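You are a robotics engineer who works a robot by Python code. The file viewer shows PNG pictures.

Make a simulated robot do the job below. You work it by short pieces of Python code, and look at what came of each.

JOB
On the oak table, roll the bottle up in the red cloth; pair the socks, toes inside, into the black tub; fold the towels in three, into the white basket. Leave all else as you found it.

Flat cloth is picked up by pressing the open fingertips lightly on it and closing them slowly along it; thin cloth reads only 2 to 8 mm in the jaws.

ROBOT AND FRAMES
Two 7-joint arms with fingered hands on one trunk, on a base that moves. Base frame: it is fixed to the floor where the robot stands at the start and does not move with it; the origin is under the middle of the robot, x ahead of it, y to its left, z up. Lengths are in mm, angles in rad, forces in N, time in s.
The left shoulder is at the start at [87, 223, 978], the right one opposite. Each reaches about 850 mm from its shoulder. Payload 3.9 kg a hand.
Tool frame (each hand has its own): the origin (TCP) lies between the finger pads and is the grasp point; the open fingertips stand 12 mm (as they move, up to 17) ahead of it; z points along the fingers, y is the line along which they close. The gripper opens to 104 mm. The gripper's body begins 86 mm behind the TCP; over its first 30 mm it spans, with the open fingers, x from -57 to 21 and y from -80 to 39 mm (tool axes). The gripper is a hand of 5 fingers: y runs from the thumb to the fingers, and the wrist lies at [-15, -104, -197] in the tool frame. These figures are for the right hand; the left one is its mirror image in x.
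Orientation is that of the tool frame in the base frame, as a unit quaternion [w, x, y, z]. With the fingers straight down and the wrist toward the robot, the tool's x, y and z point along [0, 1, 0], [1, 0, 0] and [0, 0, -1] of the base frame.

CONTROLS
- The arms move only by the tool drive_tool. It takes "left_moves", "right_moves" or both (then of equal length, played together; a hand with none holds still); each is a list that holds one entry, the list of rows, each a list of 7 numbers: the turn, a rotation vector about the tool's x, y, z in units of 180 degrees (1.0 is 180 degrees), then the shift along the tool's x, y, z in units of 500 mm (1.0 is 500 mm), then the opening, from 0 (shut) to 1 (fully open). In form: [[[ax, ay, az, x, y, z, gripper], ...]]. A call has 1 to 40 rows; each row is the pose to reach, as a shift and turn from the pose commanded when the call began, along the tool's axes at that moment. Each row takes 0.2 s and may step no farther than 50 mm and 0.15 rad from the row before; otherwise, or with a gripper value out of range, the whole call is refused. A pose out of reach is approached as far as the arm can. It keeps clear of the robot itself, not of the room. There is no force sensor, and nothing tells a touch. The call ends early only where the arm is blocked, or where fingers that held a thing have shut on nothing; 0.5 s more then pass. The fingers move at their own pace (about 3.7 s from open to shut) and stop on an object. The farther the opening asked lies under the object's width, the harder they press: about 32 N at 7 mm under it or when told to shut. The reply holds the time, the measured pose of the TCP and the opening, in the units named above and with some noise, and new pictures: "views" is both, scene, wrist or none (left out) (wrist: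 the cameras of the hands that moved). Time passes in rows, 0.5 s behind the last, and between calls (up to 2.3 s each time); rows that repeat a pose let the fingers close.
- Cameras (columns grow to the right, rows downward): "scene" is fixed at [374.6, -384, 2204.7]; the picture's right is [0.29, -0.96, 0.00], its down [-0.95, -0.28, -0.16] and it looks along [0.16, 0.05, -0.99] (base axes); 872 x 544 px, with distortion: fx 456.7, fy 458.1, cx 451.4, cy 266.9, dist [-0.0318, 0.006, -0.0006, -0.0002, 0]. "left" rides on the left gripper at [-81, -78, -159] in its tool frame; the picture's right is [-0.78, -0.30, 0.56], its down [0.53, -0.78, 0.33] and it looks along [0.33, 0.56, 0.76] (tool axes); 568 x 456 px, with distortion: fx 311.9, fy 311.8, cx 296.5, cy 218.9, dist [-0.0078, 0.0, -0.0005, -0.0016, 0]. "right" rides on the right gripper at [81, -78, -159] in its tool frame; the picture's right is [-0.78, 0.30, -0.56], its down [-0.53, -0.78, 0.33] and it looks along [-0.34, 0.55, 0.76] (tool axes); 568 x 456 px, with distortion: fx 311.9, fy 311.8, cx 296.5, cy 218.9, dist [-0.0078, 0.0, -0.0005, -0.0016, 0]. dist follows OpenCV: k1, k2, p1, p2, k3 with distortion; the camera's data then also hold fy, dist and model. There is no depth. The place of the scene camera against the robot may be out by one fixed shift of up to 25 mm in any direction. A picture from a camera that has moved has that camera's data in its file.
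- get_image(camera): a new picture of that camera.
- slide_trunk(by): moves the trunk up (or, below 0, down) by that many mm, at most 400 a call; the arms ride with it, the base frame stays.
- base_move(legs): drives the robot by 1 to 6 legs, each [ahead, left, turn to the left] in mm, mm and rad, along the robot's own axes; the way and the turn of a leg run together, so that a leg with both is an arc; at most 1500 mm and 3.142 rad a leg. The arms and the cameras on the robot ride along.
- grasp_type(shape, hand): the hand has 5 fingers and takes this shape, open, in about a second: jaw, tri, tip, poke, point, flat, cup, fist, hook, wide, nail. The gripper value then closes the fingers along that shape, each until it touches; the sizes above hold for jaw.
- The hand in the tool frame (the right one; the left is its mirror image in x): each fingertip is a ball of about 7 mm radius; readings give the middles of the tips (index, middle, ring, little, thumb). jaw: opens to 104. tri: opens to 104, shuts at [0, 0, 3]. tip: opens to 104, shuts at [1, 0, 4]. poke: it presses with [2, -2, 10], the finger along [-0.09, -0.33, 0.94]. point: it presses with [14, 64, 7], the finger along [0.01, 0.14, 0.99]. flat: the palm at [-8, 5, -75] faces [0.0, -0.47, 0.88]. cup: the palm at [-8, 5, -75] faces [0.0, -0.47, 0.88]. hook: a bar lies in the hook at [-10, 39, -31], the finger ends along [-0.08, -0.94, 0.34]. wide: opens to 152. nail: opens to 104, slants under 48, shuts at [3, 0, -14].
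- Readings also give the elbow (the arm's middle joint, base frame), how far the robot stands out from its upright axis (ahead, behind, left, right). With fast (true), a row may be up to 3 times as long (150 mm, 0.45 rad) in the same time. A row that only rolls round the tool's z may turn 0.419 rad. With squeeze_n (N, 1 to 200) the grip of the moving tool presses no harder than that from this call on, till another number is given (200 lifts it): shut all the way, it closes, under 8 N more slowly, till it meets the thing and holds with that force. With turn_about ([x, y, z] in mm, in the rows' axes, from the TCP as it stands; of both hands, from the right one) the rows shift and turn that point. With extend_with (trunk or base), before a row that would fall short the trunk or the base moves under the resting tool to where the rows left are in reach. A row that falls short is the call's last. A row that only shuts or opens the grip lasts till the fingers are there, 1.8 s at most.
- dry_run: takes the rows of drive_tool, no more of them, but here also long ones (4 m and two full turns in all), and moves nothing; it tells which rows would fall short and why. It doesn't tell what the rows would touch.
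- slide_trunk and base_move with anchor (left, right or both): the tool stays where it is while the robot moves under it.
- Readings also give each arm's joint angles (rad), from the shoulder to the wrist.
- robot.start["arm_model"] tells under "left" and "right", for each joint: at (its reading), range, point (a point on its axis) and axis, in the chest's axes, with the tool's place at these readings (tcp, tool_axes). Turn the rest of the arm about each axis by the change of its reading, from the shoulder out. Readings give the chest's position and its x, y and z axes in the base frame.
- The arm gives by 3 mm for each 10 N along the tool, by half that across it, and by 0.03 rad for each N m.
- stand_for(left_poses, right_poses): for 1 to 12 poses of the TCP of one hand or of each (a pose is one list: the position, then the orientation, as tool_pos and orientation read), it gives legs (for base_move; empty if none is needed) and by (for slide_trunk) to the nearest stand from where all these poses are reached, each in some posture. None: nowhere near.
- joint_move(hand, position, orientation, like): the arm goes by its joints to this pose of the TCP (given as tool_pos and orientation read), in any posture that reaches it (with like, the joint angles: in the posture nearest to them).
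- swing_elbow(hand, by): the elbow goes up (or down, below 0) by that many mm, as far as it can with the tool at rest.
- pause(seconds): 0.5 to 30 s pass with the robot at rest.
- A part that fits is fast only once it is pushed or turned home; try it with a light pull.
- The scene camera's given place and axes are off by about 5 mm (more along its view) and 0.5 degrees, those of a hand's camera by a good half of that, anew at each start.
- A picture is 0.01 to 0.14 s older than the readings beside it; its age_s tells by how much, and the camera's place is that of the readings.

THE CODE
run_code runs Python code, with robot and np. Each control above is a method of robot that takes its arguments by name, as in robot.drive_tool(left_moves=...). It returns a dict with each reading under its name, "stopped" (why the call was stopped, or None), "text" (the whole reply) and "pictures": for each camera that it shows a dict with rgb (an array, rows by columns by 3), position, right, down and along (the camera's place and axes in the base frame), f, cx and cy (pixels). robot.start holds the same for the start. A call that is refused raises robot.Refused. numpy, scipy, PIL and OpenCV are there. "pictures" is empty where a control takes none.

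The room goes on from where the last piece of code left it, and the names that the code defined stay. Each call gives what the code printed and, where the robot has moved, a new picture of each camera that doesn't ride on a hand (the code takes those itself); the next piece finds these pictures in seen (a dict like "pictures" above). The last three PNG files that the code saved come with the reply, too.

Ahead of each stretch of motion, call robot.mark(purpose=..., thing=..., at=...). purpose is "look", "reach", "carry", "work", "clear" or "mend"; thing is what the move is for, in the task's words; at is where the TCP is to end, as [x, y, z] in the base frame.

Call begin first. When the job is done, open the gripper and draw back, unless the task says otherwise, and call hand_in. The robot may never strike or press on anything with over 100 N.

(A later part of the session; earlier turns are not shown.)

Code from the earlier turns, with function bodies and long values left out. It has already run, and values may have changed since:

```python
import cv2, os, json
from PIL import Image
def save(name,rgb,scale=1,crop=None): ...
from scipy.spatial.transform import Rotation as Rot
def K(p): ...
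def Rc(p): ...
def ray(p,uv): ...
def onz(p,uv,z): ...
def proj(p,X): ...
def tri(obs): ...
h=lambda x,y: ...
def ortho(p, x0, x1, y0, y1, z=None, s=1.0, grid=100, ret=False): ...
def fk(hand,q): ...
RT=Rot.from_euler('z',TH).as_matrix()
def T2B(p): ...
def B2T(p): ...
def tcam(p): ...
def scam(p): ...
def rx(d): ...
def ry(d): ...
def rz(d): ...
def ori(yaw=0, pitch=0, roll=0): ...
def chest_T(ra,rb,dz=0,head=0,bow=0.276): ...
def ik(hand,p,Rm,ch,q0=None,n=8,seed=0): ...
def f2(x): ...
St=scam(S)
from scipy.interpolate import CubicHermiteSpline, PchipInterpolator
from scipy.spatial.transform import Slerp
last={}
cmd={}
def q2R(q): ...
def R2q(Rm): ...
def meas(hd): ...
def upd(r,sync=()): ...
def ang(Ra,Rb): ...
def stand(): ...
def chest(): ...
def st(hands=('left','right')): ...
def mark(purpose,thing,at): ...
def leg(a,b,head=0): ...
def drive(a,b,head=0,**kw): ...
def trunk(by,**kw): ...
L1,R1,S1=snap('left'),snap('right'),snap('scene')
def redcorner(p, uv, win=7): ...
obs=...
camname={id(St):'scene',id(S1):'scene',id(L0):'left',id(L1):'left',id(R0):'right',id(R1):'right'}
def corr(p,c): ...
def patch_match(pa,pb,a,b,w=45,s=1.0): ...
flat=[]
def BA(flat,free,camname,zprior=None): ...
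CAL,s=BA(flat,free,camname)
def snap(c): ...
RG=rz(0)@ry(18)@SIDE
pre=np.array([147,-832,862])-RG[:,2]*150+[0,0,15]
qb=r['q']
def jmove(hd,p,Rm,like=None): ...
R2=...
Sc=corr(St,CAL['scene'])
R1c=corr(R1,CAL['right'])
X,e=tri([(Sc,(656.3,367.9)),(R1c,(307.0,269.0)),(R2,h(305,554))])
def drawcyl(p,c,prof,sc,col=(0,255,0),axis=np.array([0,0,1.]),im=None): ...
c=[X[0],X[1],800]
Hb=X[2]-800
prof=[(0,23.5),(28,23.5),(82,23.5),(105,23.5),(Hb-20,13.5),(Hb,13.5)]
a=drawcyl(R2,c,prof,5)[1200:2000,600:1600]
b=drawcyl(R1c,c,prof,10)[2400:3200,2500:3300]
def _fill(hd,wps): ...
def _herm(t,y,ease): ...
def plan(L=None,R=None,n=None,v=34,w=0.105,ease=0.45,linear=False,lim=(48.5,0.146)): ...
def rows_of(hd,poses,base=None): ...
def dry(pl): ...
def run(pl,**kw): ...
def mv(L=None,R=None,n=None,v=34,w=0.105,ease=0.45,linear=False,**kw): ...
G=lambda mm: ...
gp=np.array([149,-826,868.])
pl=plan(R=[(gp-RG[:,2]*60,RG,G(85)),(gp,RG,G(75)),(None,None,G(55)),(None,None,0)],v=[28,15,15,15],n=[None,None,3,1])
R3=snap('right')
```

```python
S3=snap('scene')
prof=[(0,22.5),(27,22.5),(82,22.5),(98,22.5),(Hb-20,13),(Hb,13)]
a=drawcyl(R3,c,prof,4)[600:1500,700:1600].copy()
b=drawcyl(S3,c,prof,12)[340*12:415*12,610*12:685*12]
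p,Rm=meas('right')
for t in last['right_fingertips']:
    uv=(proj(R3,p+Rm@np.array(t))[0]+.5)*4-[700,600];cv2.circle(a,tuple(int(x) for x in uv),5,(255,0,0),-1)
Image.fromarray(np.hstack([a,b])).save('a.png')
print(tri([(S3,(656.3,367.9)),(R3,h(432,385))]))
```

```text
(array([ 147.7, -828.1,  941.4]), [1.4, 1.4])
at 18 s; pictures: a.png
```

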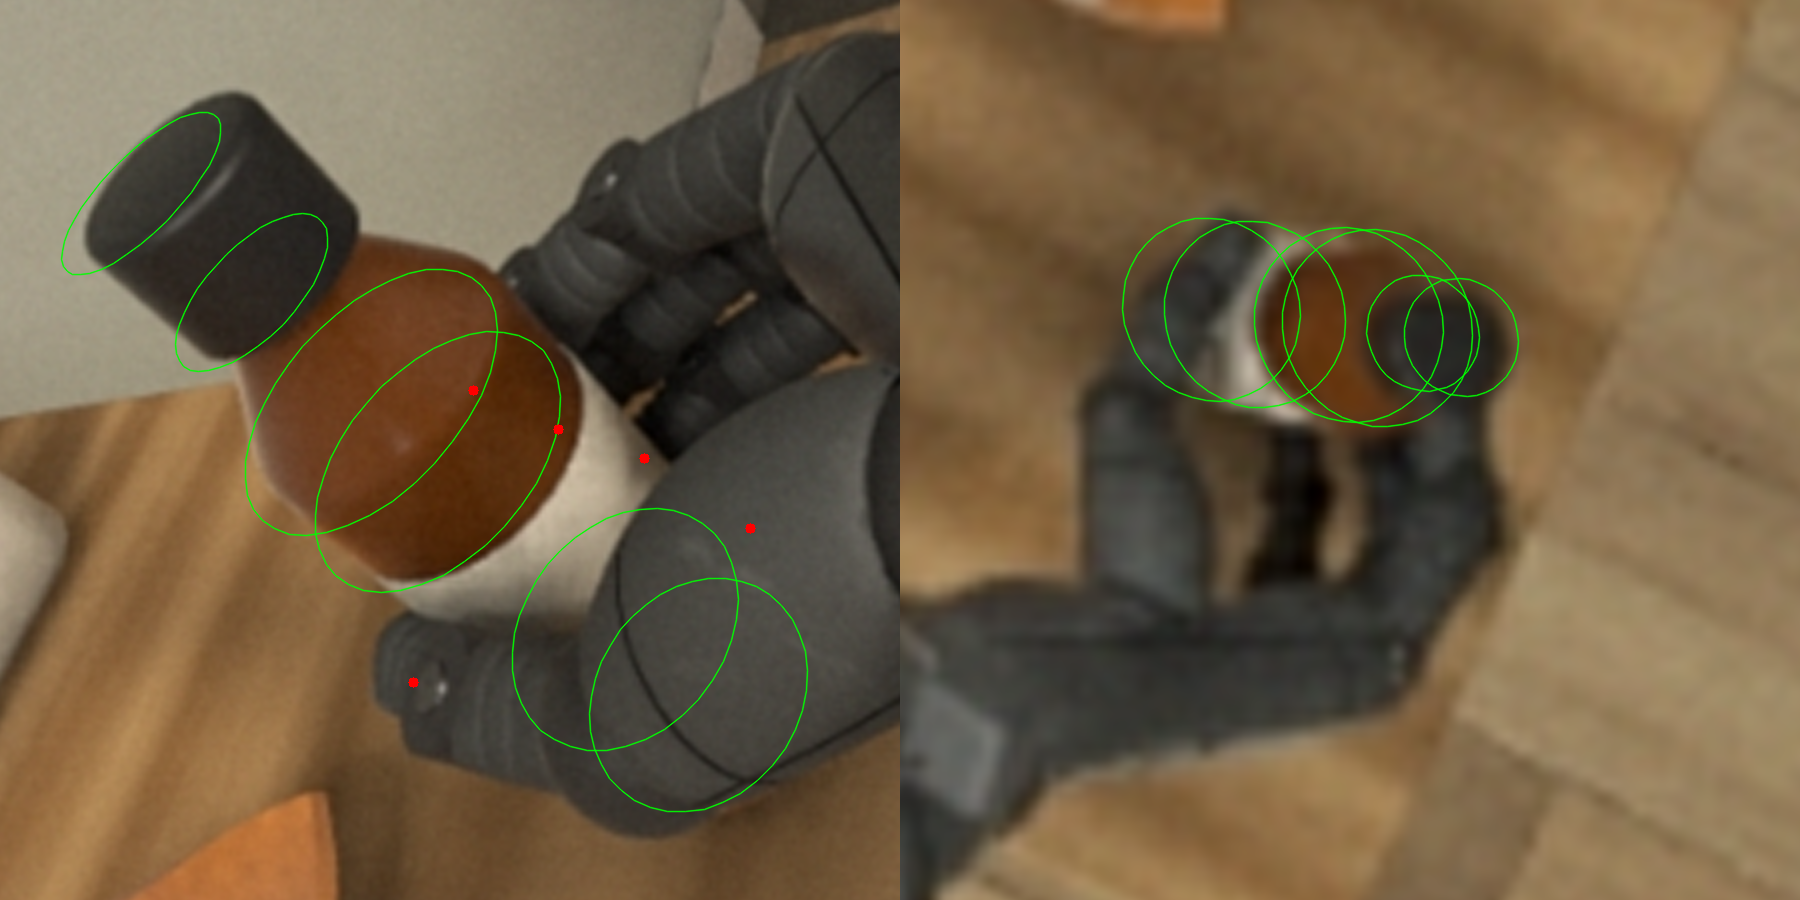

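```python
def chest_U(ra,rb,head=0):
    Rh=rz(np.degrees(head));return np.array([ra,rb,0])+Rh@np.array([-18.5,-2,1189.]),Rh@ry(1.8)
qn=[1.2,0.6,-1.2,1.5,0.5,-1.2,0.9]
for ra,rb in [(-330,-10),(-280,-10),(-300,30)]:
    ch=chest_U(ra,rb);print(ra,rb)
    for nm,hd,p,Rm in [('lay','right',[175,-49,824],ori(0,0,-18)),('hover','right',[175,-49,930],ori(0,0,-18)),
     ('pinchR','right',[70,-145,812],ori(20)),('pinchL','left',[70,55,812],ori(-20)),('endR','right',[215,-145,830],ori(20,-25)),('endL','left',[215,55,830],ori(-20,-25)),
     ('flatR','right',[130,-60,810],ori(10,28)),('flatR2','right',[440,-60,810],ori(10,28))]:
      r=ik(hd,p,Rm,ch,q0=qn,n=1);print('  ',nm,round(r['err']),round(r['mg'],2),f2(r['q']),r['elbow'])
RL=ori(0,0,-18)
print(f2(RL),f2(RL@RG.T@[0,0,1]))
pl=plan(R=[(gp+[0,0,60],RG),([110,-700,985],Slerp([0,1],Rot.from_matrix([RG,RL]))(0.45).as_matrix()),([36,-410,940],RL)],v=[20,34,34])
r=dry(pl)
```

```text
-330 -10
   lay 0 0.42 [ 1.18  0.23 -1.58  1.55  0.47 -1.59  1.27] [ -15.3 -290.2 1057. ]
   hover 0 0.43 [ 1.61  0.24 -1.78  1.68  0.87 -1.57  1.41] [  12.  -292.9 1185.9]
   pinchR 0 0.38 [ 0.75  0.85 -1.22  2.13  0.44 -1.16  0.94] [-153.9 -468.1 1019.5]
   pinchL 0 0.44 [ 0.81  0.65 -1.3   2.08  0.38 -1.29  1.03] [-114.5  393.6  997.8]
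   endR 0 0.71 [ 1.24  0.43 -1.38  1.2   1.17 -1.29  0.42] [ -23.4 -354.3 1084.7]
   endL 0 0.68 [ 1.26  0.28 -1.41  1.12  1.15 -1.3   0.5 ] [  -7.6  282.3 1083.8]
   flatR 0 0.56 [ 0.44  0.5  -1.1   1.96 -0.41 -1.08  1.18] [-185.8 -377.2  920.5]
   flatR2 11 0.01 [ 1.18 -0.18 -1.43  0.05  0.12 -0.07  1.25] [ -18.4 -157.1 1061.1]
-280 -10
   lay 0 0.34 [ 1.23  0.26 -1.7   1.73  0.52 -1.67  1.44] [  38.5 -298.9 1070.2]
   hover 0 0.4 [ 1.69  0.23 -1.88  1.86  0.94 -1.6   1.59] [  61.4 -292.  1211.3]
   pinchR 0 0.23 [ 0.65  0.9  -1.23  2.28  0.34 -1.22  1.01] [-127.5 -479.3 1015.2]
   pinchL 0 0.29 [ 0.73  0.67 -1.32  2.22  0.28 -1.38  1.09] [-84.1 400.8 985.9]
   endR 0 0.7 [ 1.23  0.55 -1.43  1.47  1.15 -1.31  0.58] [   9.9 -388.8 1085.4]
   endL 0 0.68 [ 1.25  0.39 -1.47  1.4   1.13 -1.32  0.68] [  32.3  316.9 1084.2]
   flatR 0 0.43 [ 0.3   0.52 -1.09  2.08 -0.52 -1.14  1.16] [-174.  -381.9  908.2]
   flatR2 0 0.54 [ 0.98  0.14 -1.13  0.82 -0.07 -0.48  1.11] [  10.  -262.5 1005. ]
-300 30
   lay 0 0.38 [ 1.18  0.37 -1.61  1.75  0.46 -1.63  1.32] [   3.7 -294.9 1059.2]
   hover 0 0.41 [ 1.63  0.37 -1.82  1.87  0.87 -1.59  1.47] [  31.7 -294.3 1194.2]
   pinchR 0 0.28 [ 0.66  1.01 -1.18  2.23  0.43 -1.08  0.93] [-163.2 -462.  1039. ]
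   pinchL 0 0.4 [ 0.81  0.54 -1.37  2.11  0.3  -1.4   1.12] [-73.4 402.6 983. ]
   endR 0 0.72 [ 1.22  0.59 -1.39  1.39  1.18 -1.29  0.45] [ -17.4 -361.3 1086.1]
   endL 0 0.64 [ 1.26  0.24 -1.46  1.22  1.13 -1.32  0.65] [  24.7  311.3 1083.7]
   flatR 0 0.43 [ 0.35  0.65 -1.08  2.08 -0.44 -1.06  1.23] [-185.2 -377.9  933.5]
   flatR2 0 0.56 [ 1.01  0.16 -1.11  0.72  0.03 -0.36  1.01] [  -4.7 -230.2 1014.6]
[[ 0.    1.    0.  ]
 [ 0.95  0.   -0.31]
 [-0.31  0.   -0.95]] [ 0.  1. -0.]
23 rows; dry: every row is in reach
right fingertips at the last pose, as now bent (base frame): [[469.0, -502.0, 936.0], [468.0, -519.0, 940.0], [468.0, -533.0, 949.0], [459.0, -543.0, 965.0], [422.0, -499.0, 937.0]]
at 18 s; pictures: scene
```

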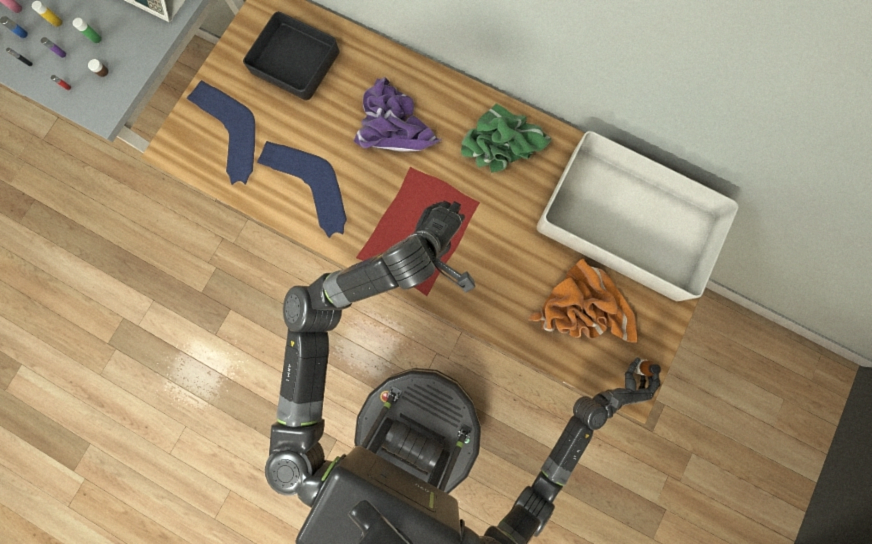

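```python
mark('carry','bottle',[175,-49,824])
pl=plan(R=[(gp+[0,0,60],RG),([110,-700,985],Slerp([0,1],Rot.from_matrix([RG,RL]))(0.45).as_matrix()),([31,-388,925],RL)],v=[20,34,34])
run(pl);st(['right'])
if not last['stopped'] and last['right_gripper_width']>25:
    drive(-305,-10);st()
R4=snap('right');L4=snap('left');save('r.png',R4['rgb'],2);save('l.png',L4['rgb'],2);print(last['right_fingertips'])
```

```text
right joints allow a turn about the tool's z of: [2.094, -2.967]
right p [  31.2 -388.3  924.9] dp [ 0.2 -0.3 -0.1] dR 0.002 w 29.9 q [ 0.96  0.16 -1.06  1.78  0.18 -1.98  0.88] elb [-161.3 -608.4 1001. ]
t 23.7 stand [-448.99 -348.91    0.  ] chest [-466.1 -349.8 1189.3] trunk [-303.0, 88.0]
left p [ 279.1  152.9 1241.5] dp [0. 0. 0.] dR 0.000 w 103.7 q [ 1.73  0.41 -0.9   1.3   0.98 -1.83  0.65] elb [  14.4  330.  1241. ]
right p [174.9 -47.1 924.6] dp [0. 0. 0.] dR 0.000 w 29.9 q [ 0.96  0.16 -1.06  1.78  0.18 -1.98  0.88] elb [ -16.1 -269.3 1001. ]
t 26.5 stand [-301.11  -14.89    0.01] chest [-322.7  -10.7 1189.3] trunk [-304.0, 88.0]
[[6.1, 18.1, 4.0], [-11.2, 21.1, 3.5], [-26.2, 22.0, -0.7], [-43.5, 16.0, -11.6], [-0.7, -28.5, 3.4]]
at 27 s; pictures: scene, r.png, l.png
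```

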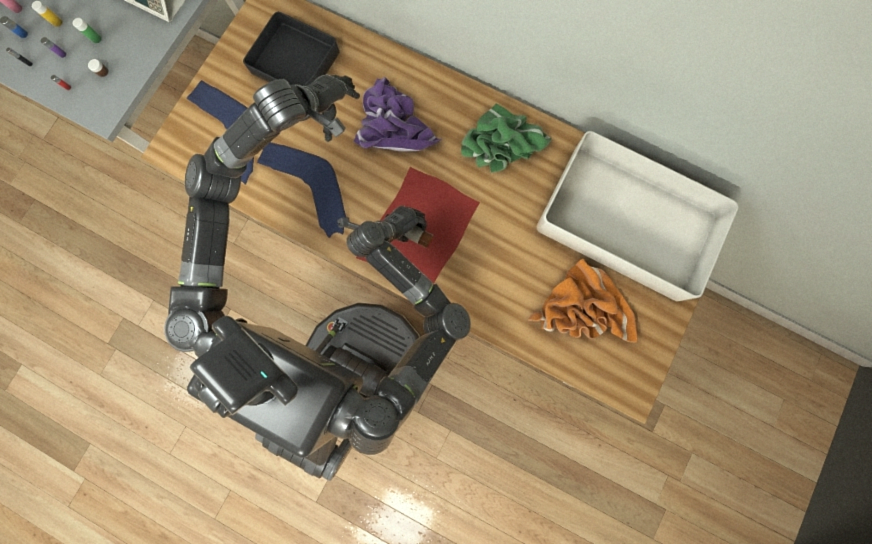

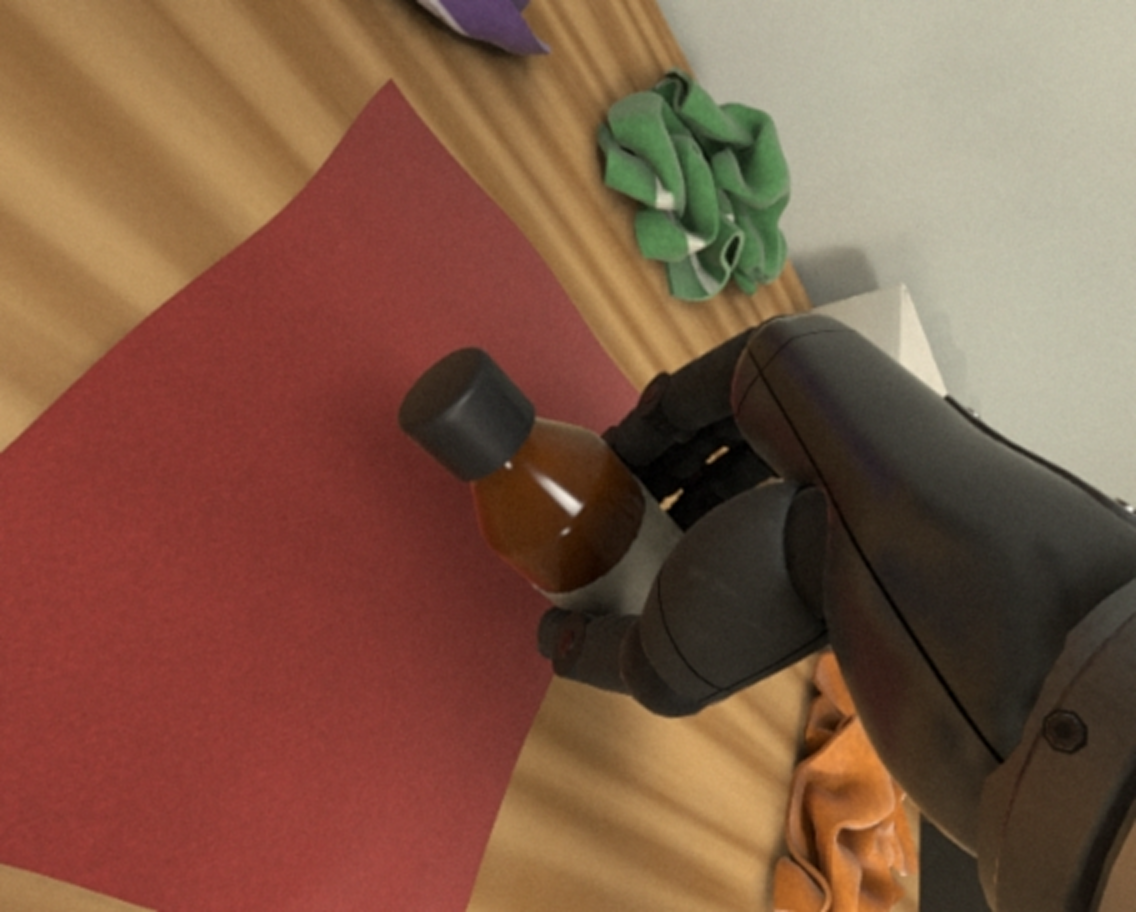

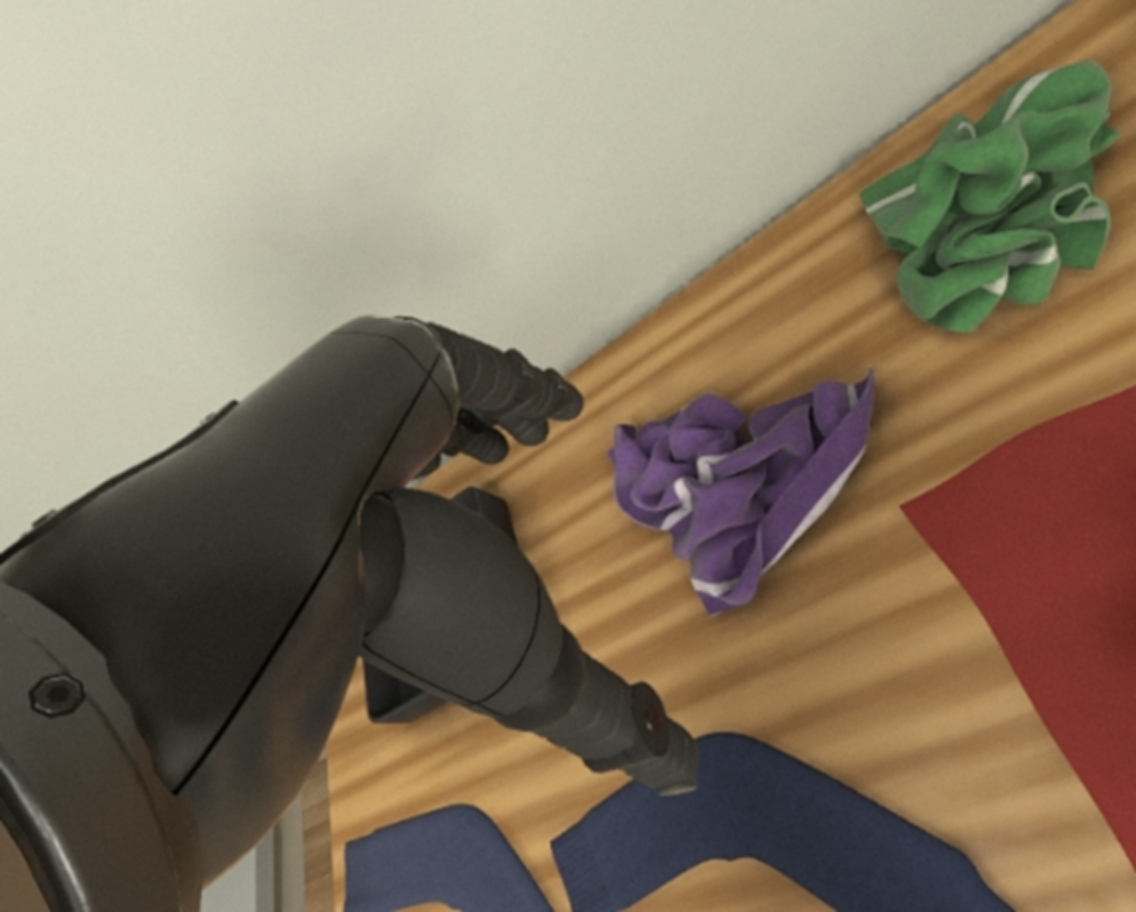

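```python
S4=snap('scene')
o=[(R4,tuple(redcorner(R4,h(391,79),5))),(L4,tuple(redcorner(L4,h(900,506),5)))]
print(tri(o),tri(o+[(corr(p,CAL[camname[id(p)]]),u) for p,u in obs['FL']]))
# fit bottle axis from silhouettes in R4 : cap top centre, label edge points
p,Rm=meas('right')
def circ_d(cam,uv,c0,ax,z,r_):
    u=np.cross(ax,[1,0,0.]);u/=np.linalg.norm(u);v=np.cross(ax,u);t=np.linspace(0,2*np.pi,400)
    P=c0+ax*z+r_*(np.outer(np.cos(t),u)+np.outer(np.sin(t),v));return np.min(np.linalg.norm(proj(cam,P)-uv,axis=1))
c0=p+np.array([0,-68,1.]);ax=np.array([0.03,1,0.01]);ax/=np.linalg.norm(ax)
a=drawcyl(R4,c0,prof,4,axis=ax)[600:1500,700:1600].copy()
b=drawcyl(S4,c0,prof,12,axis=ax)[195*12:270*12,380*12:455*12]
Image.fromarray(np.hstack([a,b])).save('a.png')
```

```text
(array([383. ,  75.4, 805.5]), [0.6, 0.6]) (array([383.8,  75.1, 802.9]), [1.7, 0.2, 1.5, 0.8, 0.7, 1.3])
at 27 s; pictures: a.png
```

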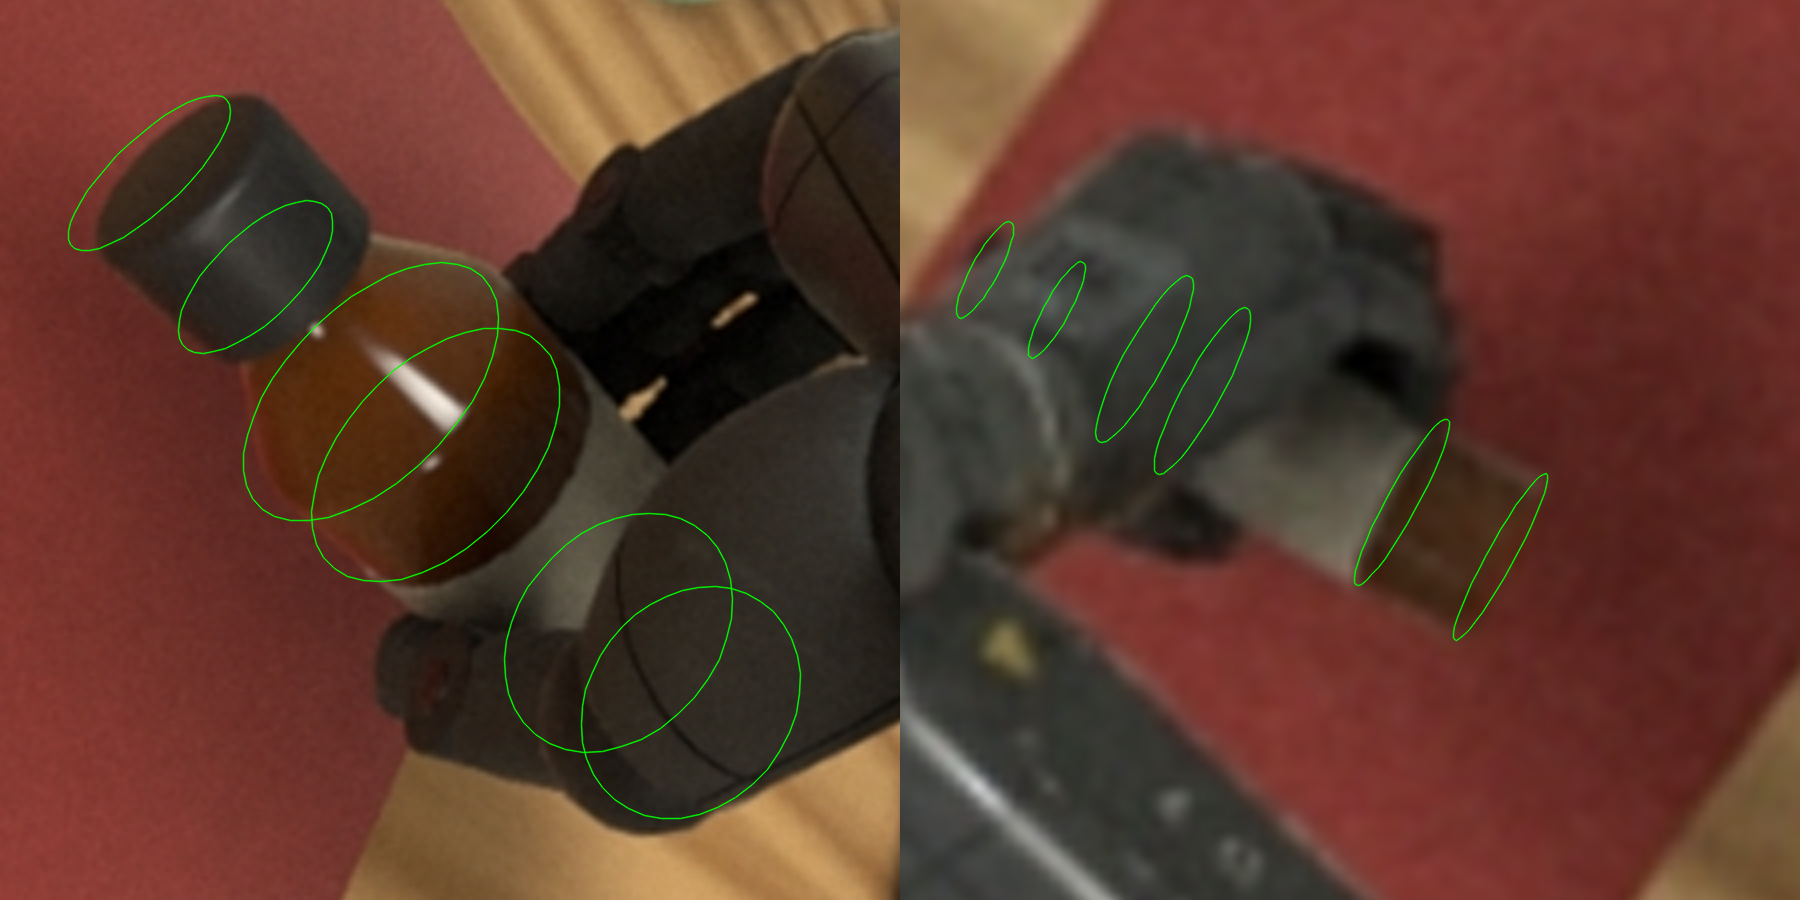

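```python
RL1=ori(1,0,-18)
mv(R=[([175,-47,845],RL1),([175,-47,823],RL1)],v=[24,7]);st(['right']);print(last['right_fingertips'])
R5=snap('right');save('r.png',R5['rgb'],2)
```

```text
right joints allow a turn about the tool's z of: [0.524, -2.793]
right p [174.6 -47.8 823.2] dp [-0.4 -0.8  0.2] dR 0.006 w 29.9 q [ 0.81  0.19 -1.15  1.66  0.07 -1.75  0.94] elb [ -50.2 -277.8  962. ]
t 28.3 stand [-301.01  -14.87    0.01] chest [-323.1  -11.6 1189.3] trunk [-304.0, 88.0]
[[6.1, 18.1, 4.0], [-11.2, 21.1, 3.5], [-26.2, 22.0, -0.7], [-43.5, 16.0, -11.6], [-0.7, -28.5, 3.4]]
at 28 s; pictures: scene, r.png
```

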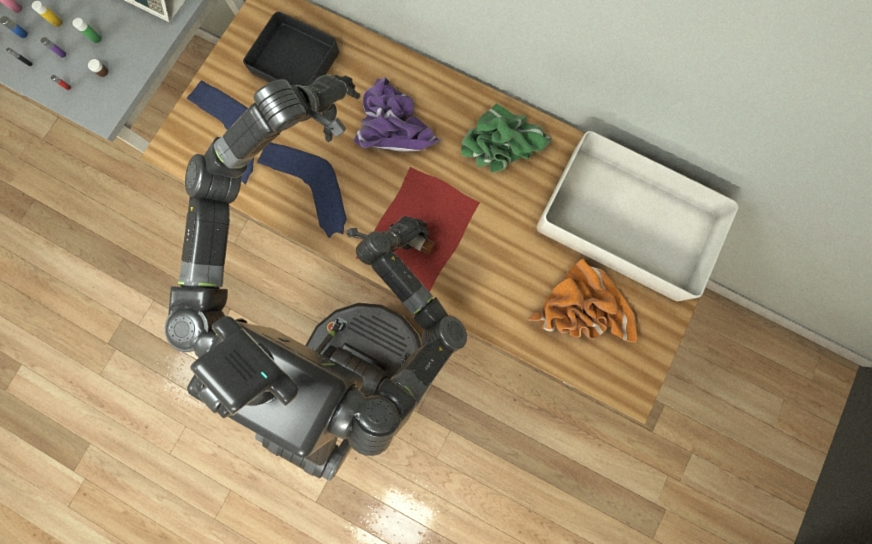

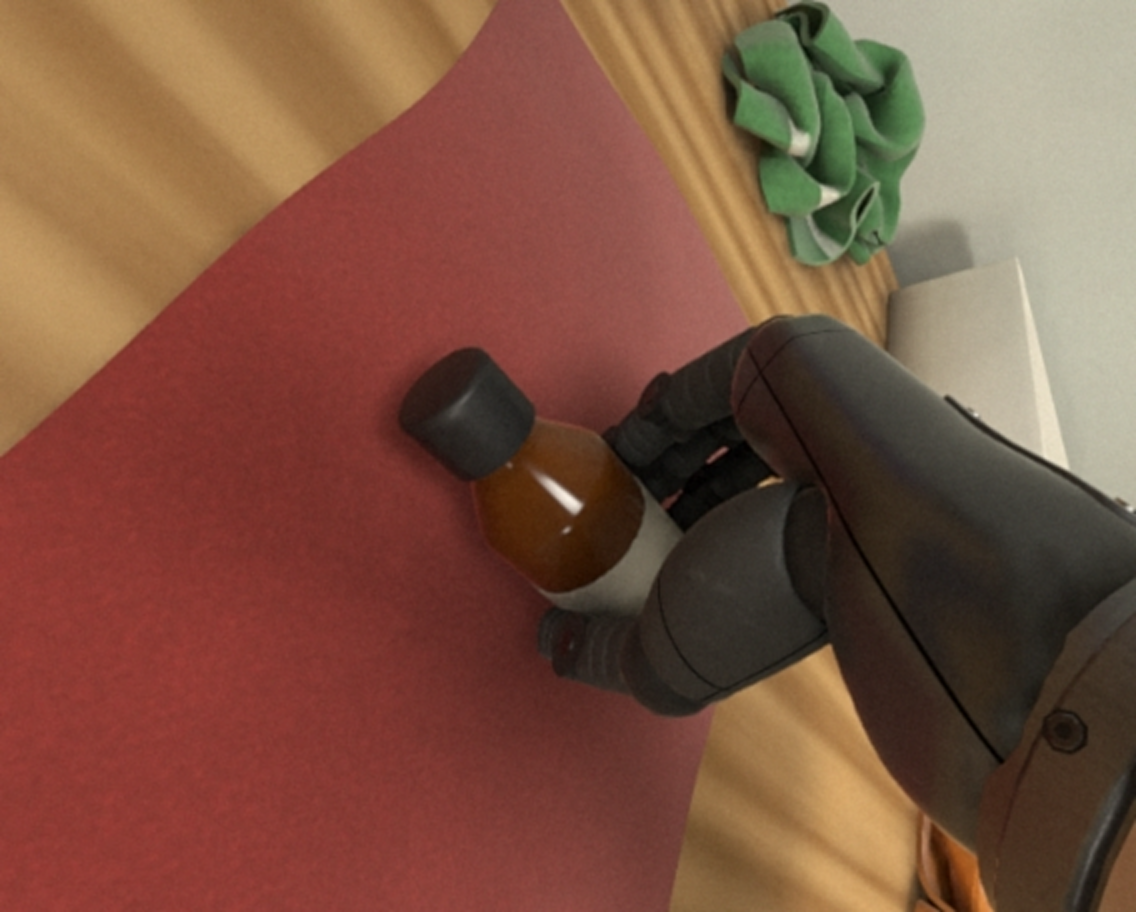

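```python
mv(R=[([175,-47,820],RL1)],n=[2]);st(['right']);print(last['right_fingertips'])
R6=snap('right')
mark('clear','bottle',[175,-47,880])
mv(R=[(None,None,G(40)),(None,None,G(62))],n=[2,4]);st(['right']);print(last['right_fingertips'])
R7=snap('right');Image.fromarray(np.hstack([cv2.resize(x['rgb'][130:400,150:420],None,fx=3,fy=3,interpolation=cv2.INTER_CUBIC) for x in (R6,R7)])).save('r.png')
```

```text
right joints allow a turn about the tool's z of: [0.873, -2.793]
right p [174.7 -47.7 819.9] dp [-0.3 -0.7 -0.1] dR 0.006 w 29.9 q [ 0.81  0.2  -1.17  1.66  0.08 -1.74  0.96] elb [ -47.8 -279.4  965. ]
t 29.1 stand [-301.01  -14.87    0.01] chest [-323.1  -11.7 1189.4] trunk [-304.0, 88.0]
[[6.1, 18.1, 4.0], [-11.2, 21.1, 3.5], [-26.2, 22.0, -0.7], [-43.5, 16.0, -11.6], [-0.7, -28.5, 3.4]]
right joints allow a turn about the tool's z of: [0.873, -2.793]
right p [174.7 -47.5 819.9] dp [-0.3 -0.5 -0.1] dR 0.006 w 60.9 q [ 0.81  0.2  -1.17  1.66  0.08 -1.74  0.96] elb [ -48.  -278.4  965. ]
t 32.1 stand [-301.01  -14.87    0.01] chest [-323.3  -11.7 1189.4] trunk [-304.0, 88.0]
[[5.9, 37.5, 3.8], [-10.8, 38.0, 3.9], [-26.6, 39.5, 0.2], [-43.2, 40.9, -11.7], [0.4, -38.7, 2.6]]
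at 32 s; pictures: scene, r.png
```

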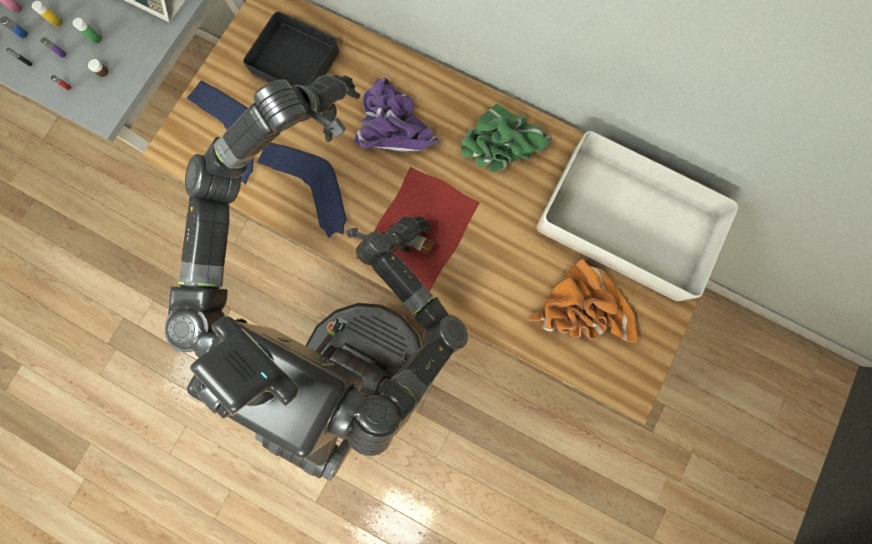

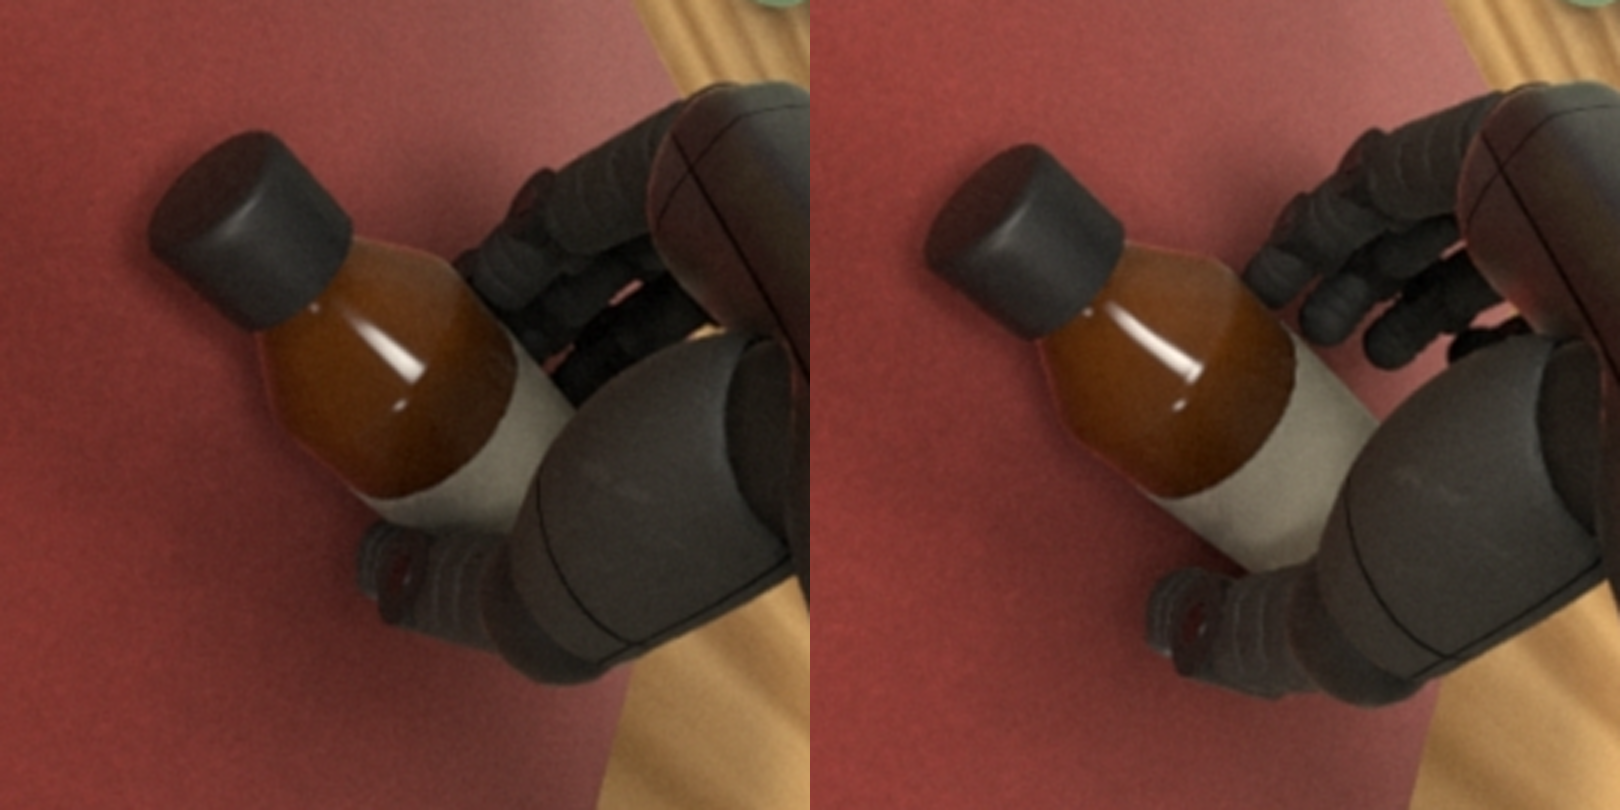

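```python
ch=chest()
for nm,hd,p,Rm in [('pinchR','right',[62,-135,812],ori(80)),('pinchL','left',[62,47,812],ori(-80)),('topR','right',[150,-115,895],ori(80)),('endR','right',[218,-115,840],ry(12)@ori(80)),('endL','left',[218,27,840],ry(12)@ori(-80))]:
    r=ik(hd,p,Rm,ch,q0=qn,n=1);print('  ',nm,round(r['err']),round(r['mg'],2),f2(r['q']),r['elbow'])
pl=plan(R=[([175,-40,872],RL1,G(62)),([120,-110,900],ori(35,0,-6),G(50)),([62,-137,850],ori(80),G(42))],
        L=[([240,150,1150],ori(-10),G(85)),([130,110,990],ori(-45),G(60)),([62,49,850],ori(-80),G(42))],v=[34,38,30])
r=dry(pl)
```

```text
pinchR 0 0.56 [ 0.85  0.92 -1.23  1.95  1.37 -0.89 -0.53] [-121.3 -481.4 1047.6]
   pinchL 0 0.59 [ 0.89  0.72 -1.28  1.92  1.22 -0.94 -0.35] [ -89.5  416.5 1024.1]
   topR 0 0.79 [ 1.1   0.75 -1.18  1.72  1.56 -1.09 -0.58] [ -58.4 -443.1 1074.7]
   endR 0 0.7 [ 1.1   0.45 -1.1   1.08  1.67 -1.3  -0.89] [ -13.6 -358.5 1050.6]
   endL 0 0.7 [ 1.12  0.3  -1.13  1.02  1.62 -1.26 -0.81] [  -1.2  292.6 1048.7]
17 rows; dry: every row is in reach
left fingertips at the last pose, as now bent (base frame): [[553.0, -116.0, 848.0], [570.0, -117.0, 847.0], [587.0, -119.0, 851.0], [602.0, -116.0, 870.0], [561.0, 1.0, 849.0]]
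right fingertips at the last pose, as now bent (base frame): [[533.0, -203.0, 846.0], [550.0, -208.0, 846.0], [565.0, -213.0, 850.0], [581.0, -217.0, 862.0], [512.0, -276.0, 847.0]]
at 32 s; pictures: scene
```

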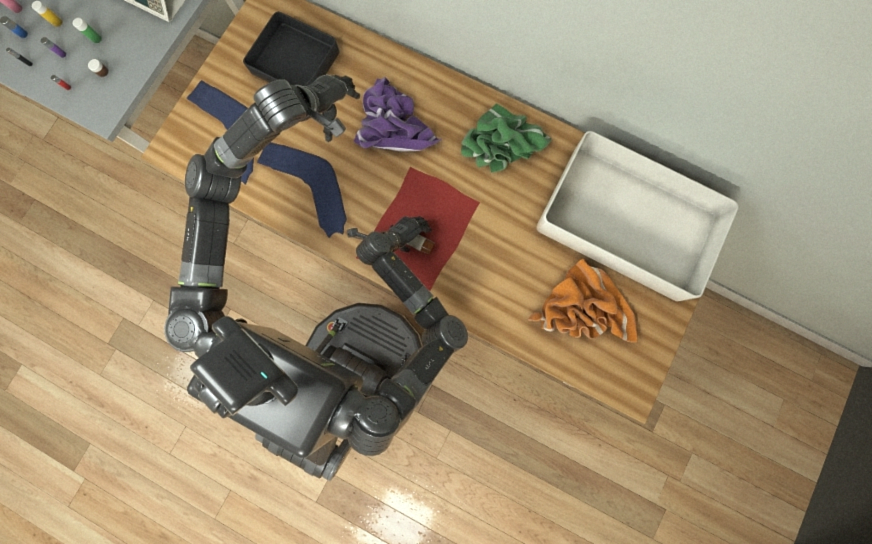

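```python
mark('reach','red cloth',[62,-137,811])
run(pl);st()
def both(name='h.png',sc=1.5):
    global Lc,Rcam
    Lc,Rcam=snap('left'),snap('right')
    Image.fromarray(np.hstack([cv2.resize(x['rgb'],None,fx=sc,fy=sc,interpolation=cv2.INTER_CUBIC) for x in (Lc,Rcam)])).save(name)
both()
Sn=snap('scene')
Image.fromarray(np.hstack([ortho(x,-20,280,-220,130,z=800,s=1.7,grid=50) for x in (Lc,Rcam,Sn)])).save('o.png')
```

```text
left joints allow a turn about the tool's z of: [3.142, -1.571]
right joints allow a turn about the tool's z of: [1.745, -3.142]
left p [ 60.7  47.2 851.7] dp [-1.3 -1.8  1.7] dR 0.002 w 42.7 q [ 0.82  0.7  -1.08  2.    1.22 -1.12 -0.33] elb [ -96.8  411.6 1011. ]
right p [  61.2 -137.1  849.9] dp [-0.8 -0.1 -0.1] dR 0.003 w 42.7 q [ 0.7   0.88 -0.93  2.02  1.34 -1.11 -0.51] elb [-134.8 -475.1 1022. ]
t 36.6 stand [-301.01  -14.87    0.01] chest [-324.6  -12.8 1189. ] trunk [-304.0, 88.0]
at 37 s; pictures: scene, h.png, o.png
```

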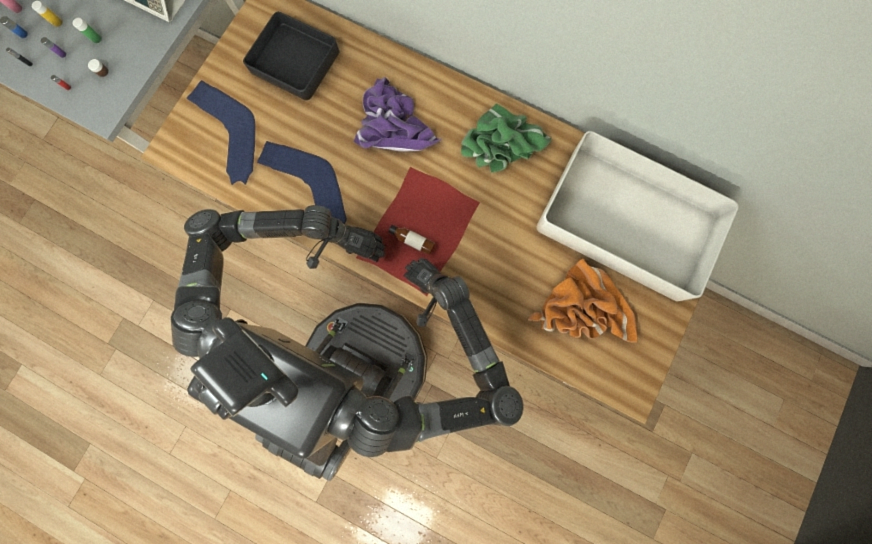

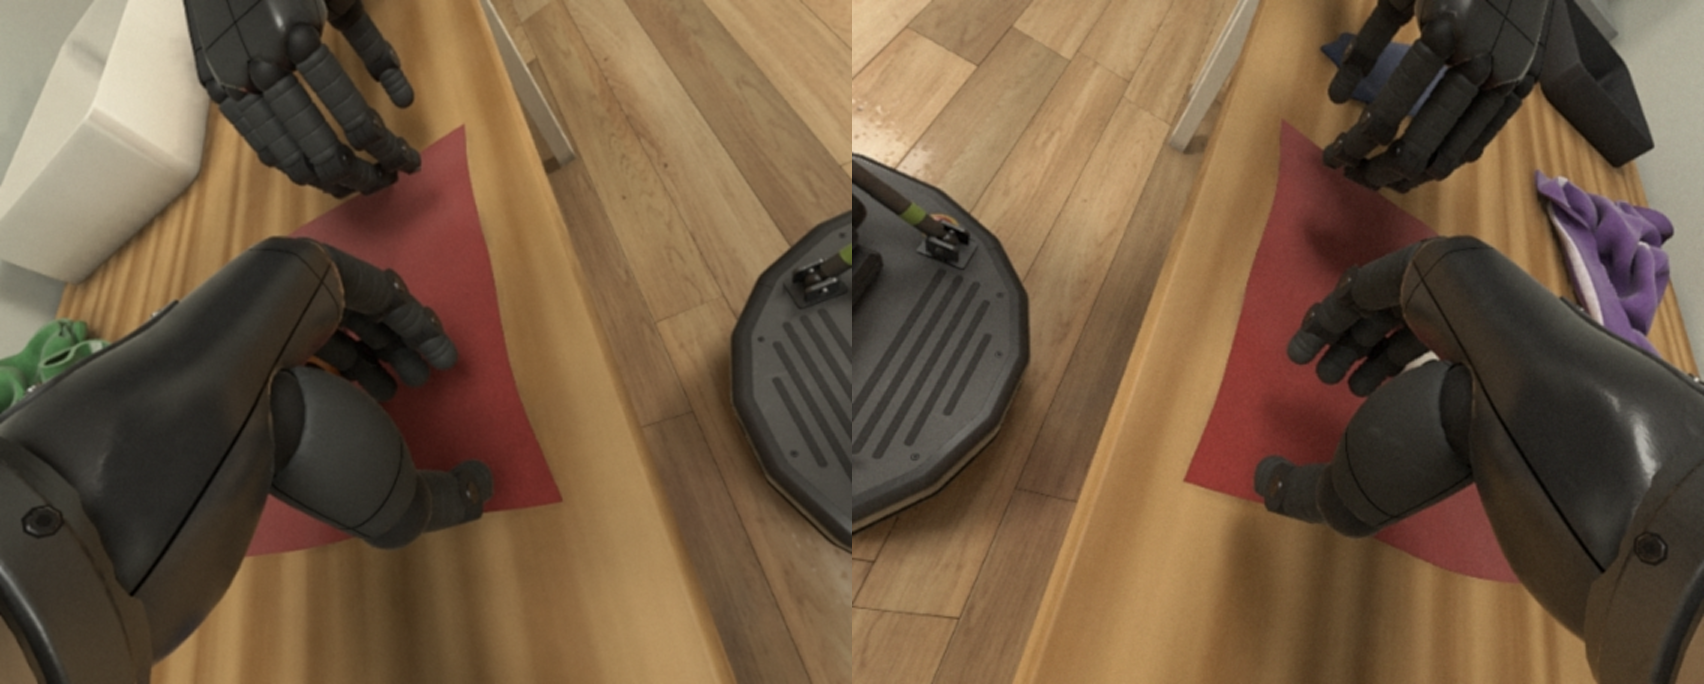

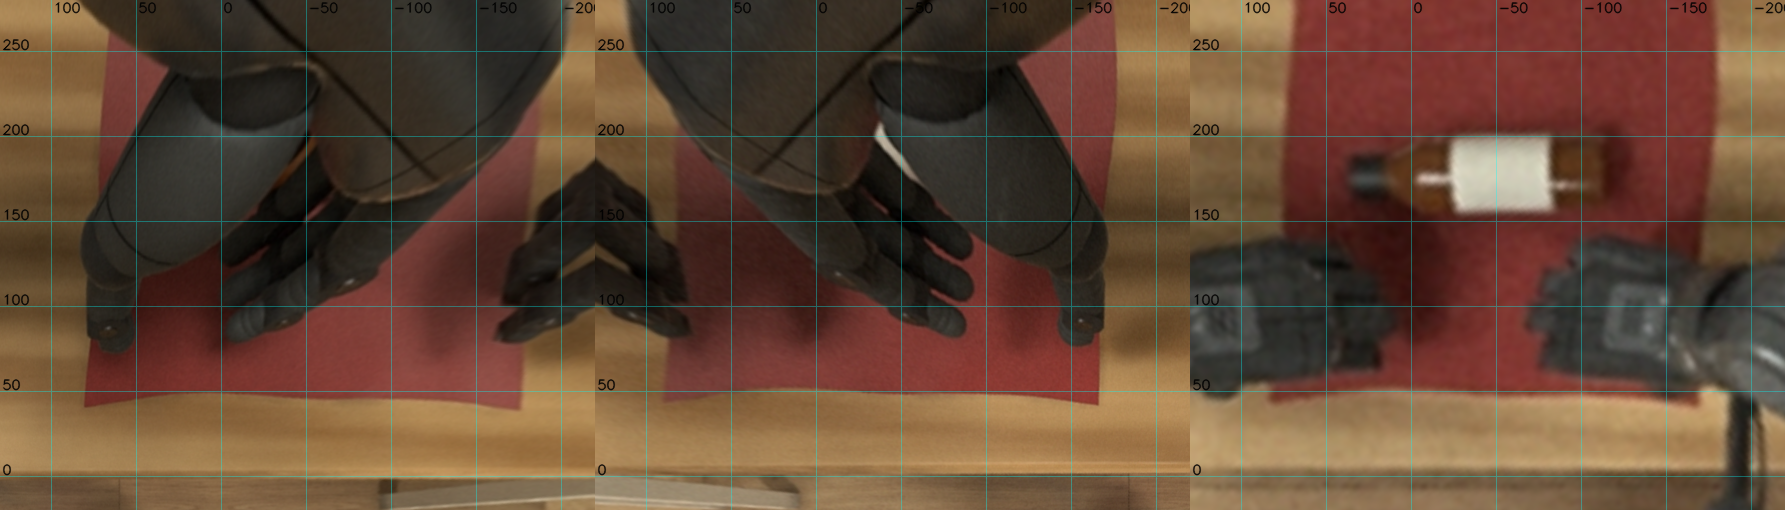

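```python
h15=lambda x,y:((x+0.5)/1.5-0.5,(y+0.5)/1.5-0.5)
La,Ra=Lc['raw'],Rcam['raw'];camname[id(La)]='left';camname[id(Ra)]='right'
for p_,nm in ((R4,'right'),(L4,'left')): camname[id(p_['raw'])]=nm
nl=[(La,redcorner(La,h15(563,501),5)),(Ra,redcorner(Ra,h15(1282-852,119),5))]
nr=[(La,redcorner(La,h15(465,124),5)),(Ra,redcorner(Ra,h15(1184-852,481),5))]
print(nl[0][1],nl[1][1],nr[0][1],nr[1][1])
print(tri([(Lc,tuple(nl[0][1])),(Rcam,tuple(nl[1][1]))]),tri([(Lc,tuple(nr[0][1])),(Rcam,tuple(nr[1][1]))]))
flat2=[obs['FL']+[(R4['raw'],o[0][1]),(L4['raw'],o[1][1])],obs['FR'],obs['NL']+nl,obs['NR']+nr]+flat[4:]
camname[id(R2['raw'])]='right'
free2=[obs['oc']+[(R2['raw'],h(390,717))],[(St,(656.3,367.9)),(R1,(307.0,269.0)),(R2['raw'],h(305,554))]]
CAL2,s=BA(flat2,free2,camname)
for k in CAL2: print(k,f2(CAL2[k]))
print(s.x[19:19+2*len(flat2)].reshape(-1,2),s.x[-6:])
```

```text
[374.3 333.4] [286.3  78.8] [308.8  82.7] [221.  320.1]
(array([ 40.3,  81.2, 805.8]), [1.3, 1.3]) (array([  38.4, -166.9,  806.7]), [1.4, 1.4])
z 804.241060230148 +- 1.9246847232742799 rms 0.3573164138442163
scene [-1.08  1.28  5.92  0.1  -0.05 -0.52]
left [-0.84  0.51  0.87  0.01  0.04 -0.13]
right [-1.17  1.31 -4.08  0.02 -0.15  0.19]
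[[ 381.3   77.1]
 [ 378.  -175.1]
 [  40.8   82.7]
 [  39.4 -167.9]
 [  80.7  184. ]
 [ 249.9  320.3]
 [ 203.3  523.9]] [ 211.  -789.4  825.4  147.8 -824.1  943.8]
at 37 s; pictures: none, as the robot has not moved
```

```python
CAL=CAL2
def tips(hd): return np.array(last[hd+'_fingertips'])
t0={hd:tips(hd) for hd in ('left','right')}
def touch(hands=('left','right')):
    for hd in hands:
        p,Rm=meas(hd);print(hd,'cmd z',round(cmd[hd][0][2],1),'dp',p-cmd[hd][0],'drot',np.array2string(Rot.from_matrix(cmd[hd][1].T@Rm).as_rotvec(),precision=3),'w',last[hd+'_gripper_width'],'dtips z',(tips(hd)-t0[hd])[:,2],'y',(tips(hd)-t0[hd])[:,1])
_run=run
def run(pl,**kw):
    N=len(next(iter(pl.values())));k=int(np.ceil(N/40));cuts=np.linspace(0,N,k+1).round().astype(int)
    for i,j in zip(cuts[:-1],cuts[1:]):
        r=robot.drive_tool(**{hd+'_moves':[rows_of(hd,x[i:j])] for hd,x in pl.items()},views='none',**kw)
        upd(r)
        for hd,x in pl.items(): cmd[hd]=list(x[j-1])
        ex=[l for l in r['text'].split('\n') if not any(l.startswith(s) for s in ('time','left_','right_','trunk travel','robot x','stands out','chest ')) and 'allow a turn' not in l]
        if ex: print('\n'.join(ex))
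        if r.get('stopped'):
            for hd in pl: cmd[hd][0],cmd[hd][1]=meas(hd)
            break
    return r
mv(L=[([57,48,825],),([57,48,813],)],R=[([57,-134,825],),([57,-134,813],)],n=[2,3]);touch()
both()
```

```text
left cmd z 813.0 dp [-1.4 -1.4  1.4] drot [ 0.002 -0.    -0.001] w 42.7 dtips z [0. 0. 0. 0. 0.] y [0. 0. 0. 0. 0.]
right cmd z 813.0 dp [-0.7 -0.2 -0.1] drot [0.    0.002 0.002] w 42.7 dtips z [0. 0. 0. 0. 0.] y [0. 0. 0. 0. 0.]
at 38 s; pictures: scene, h.png
```

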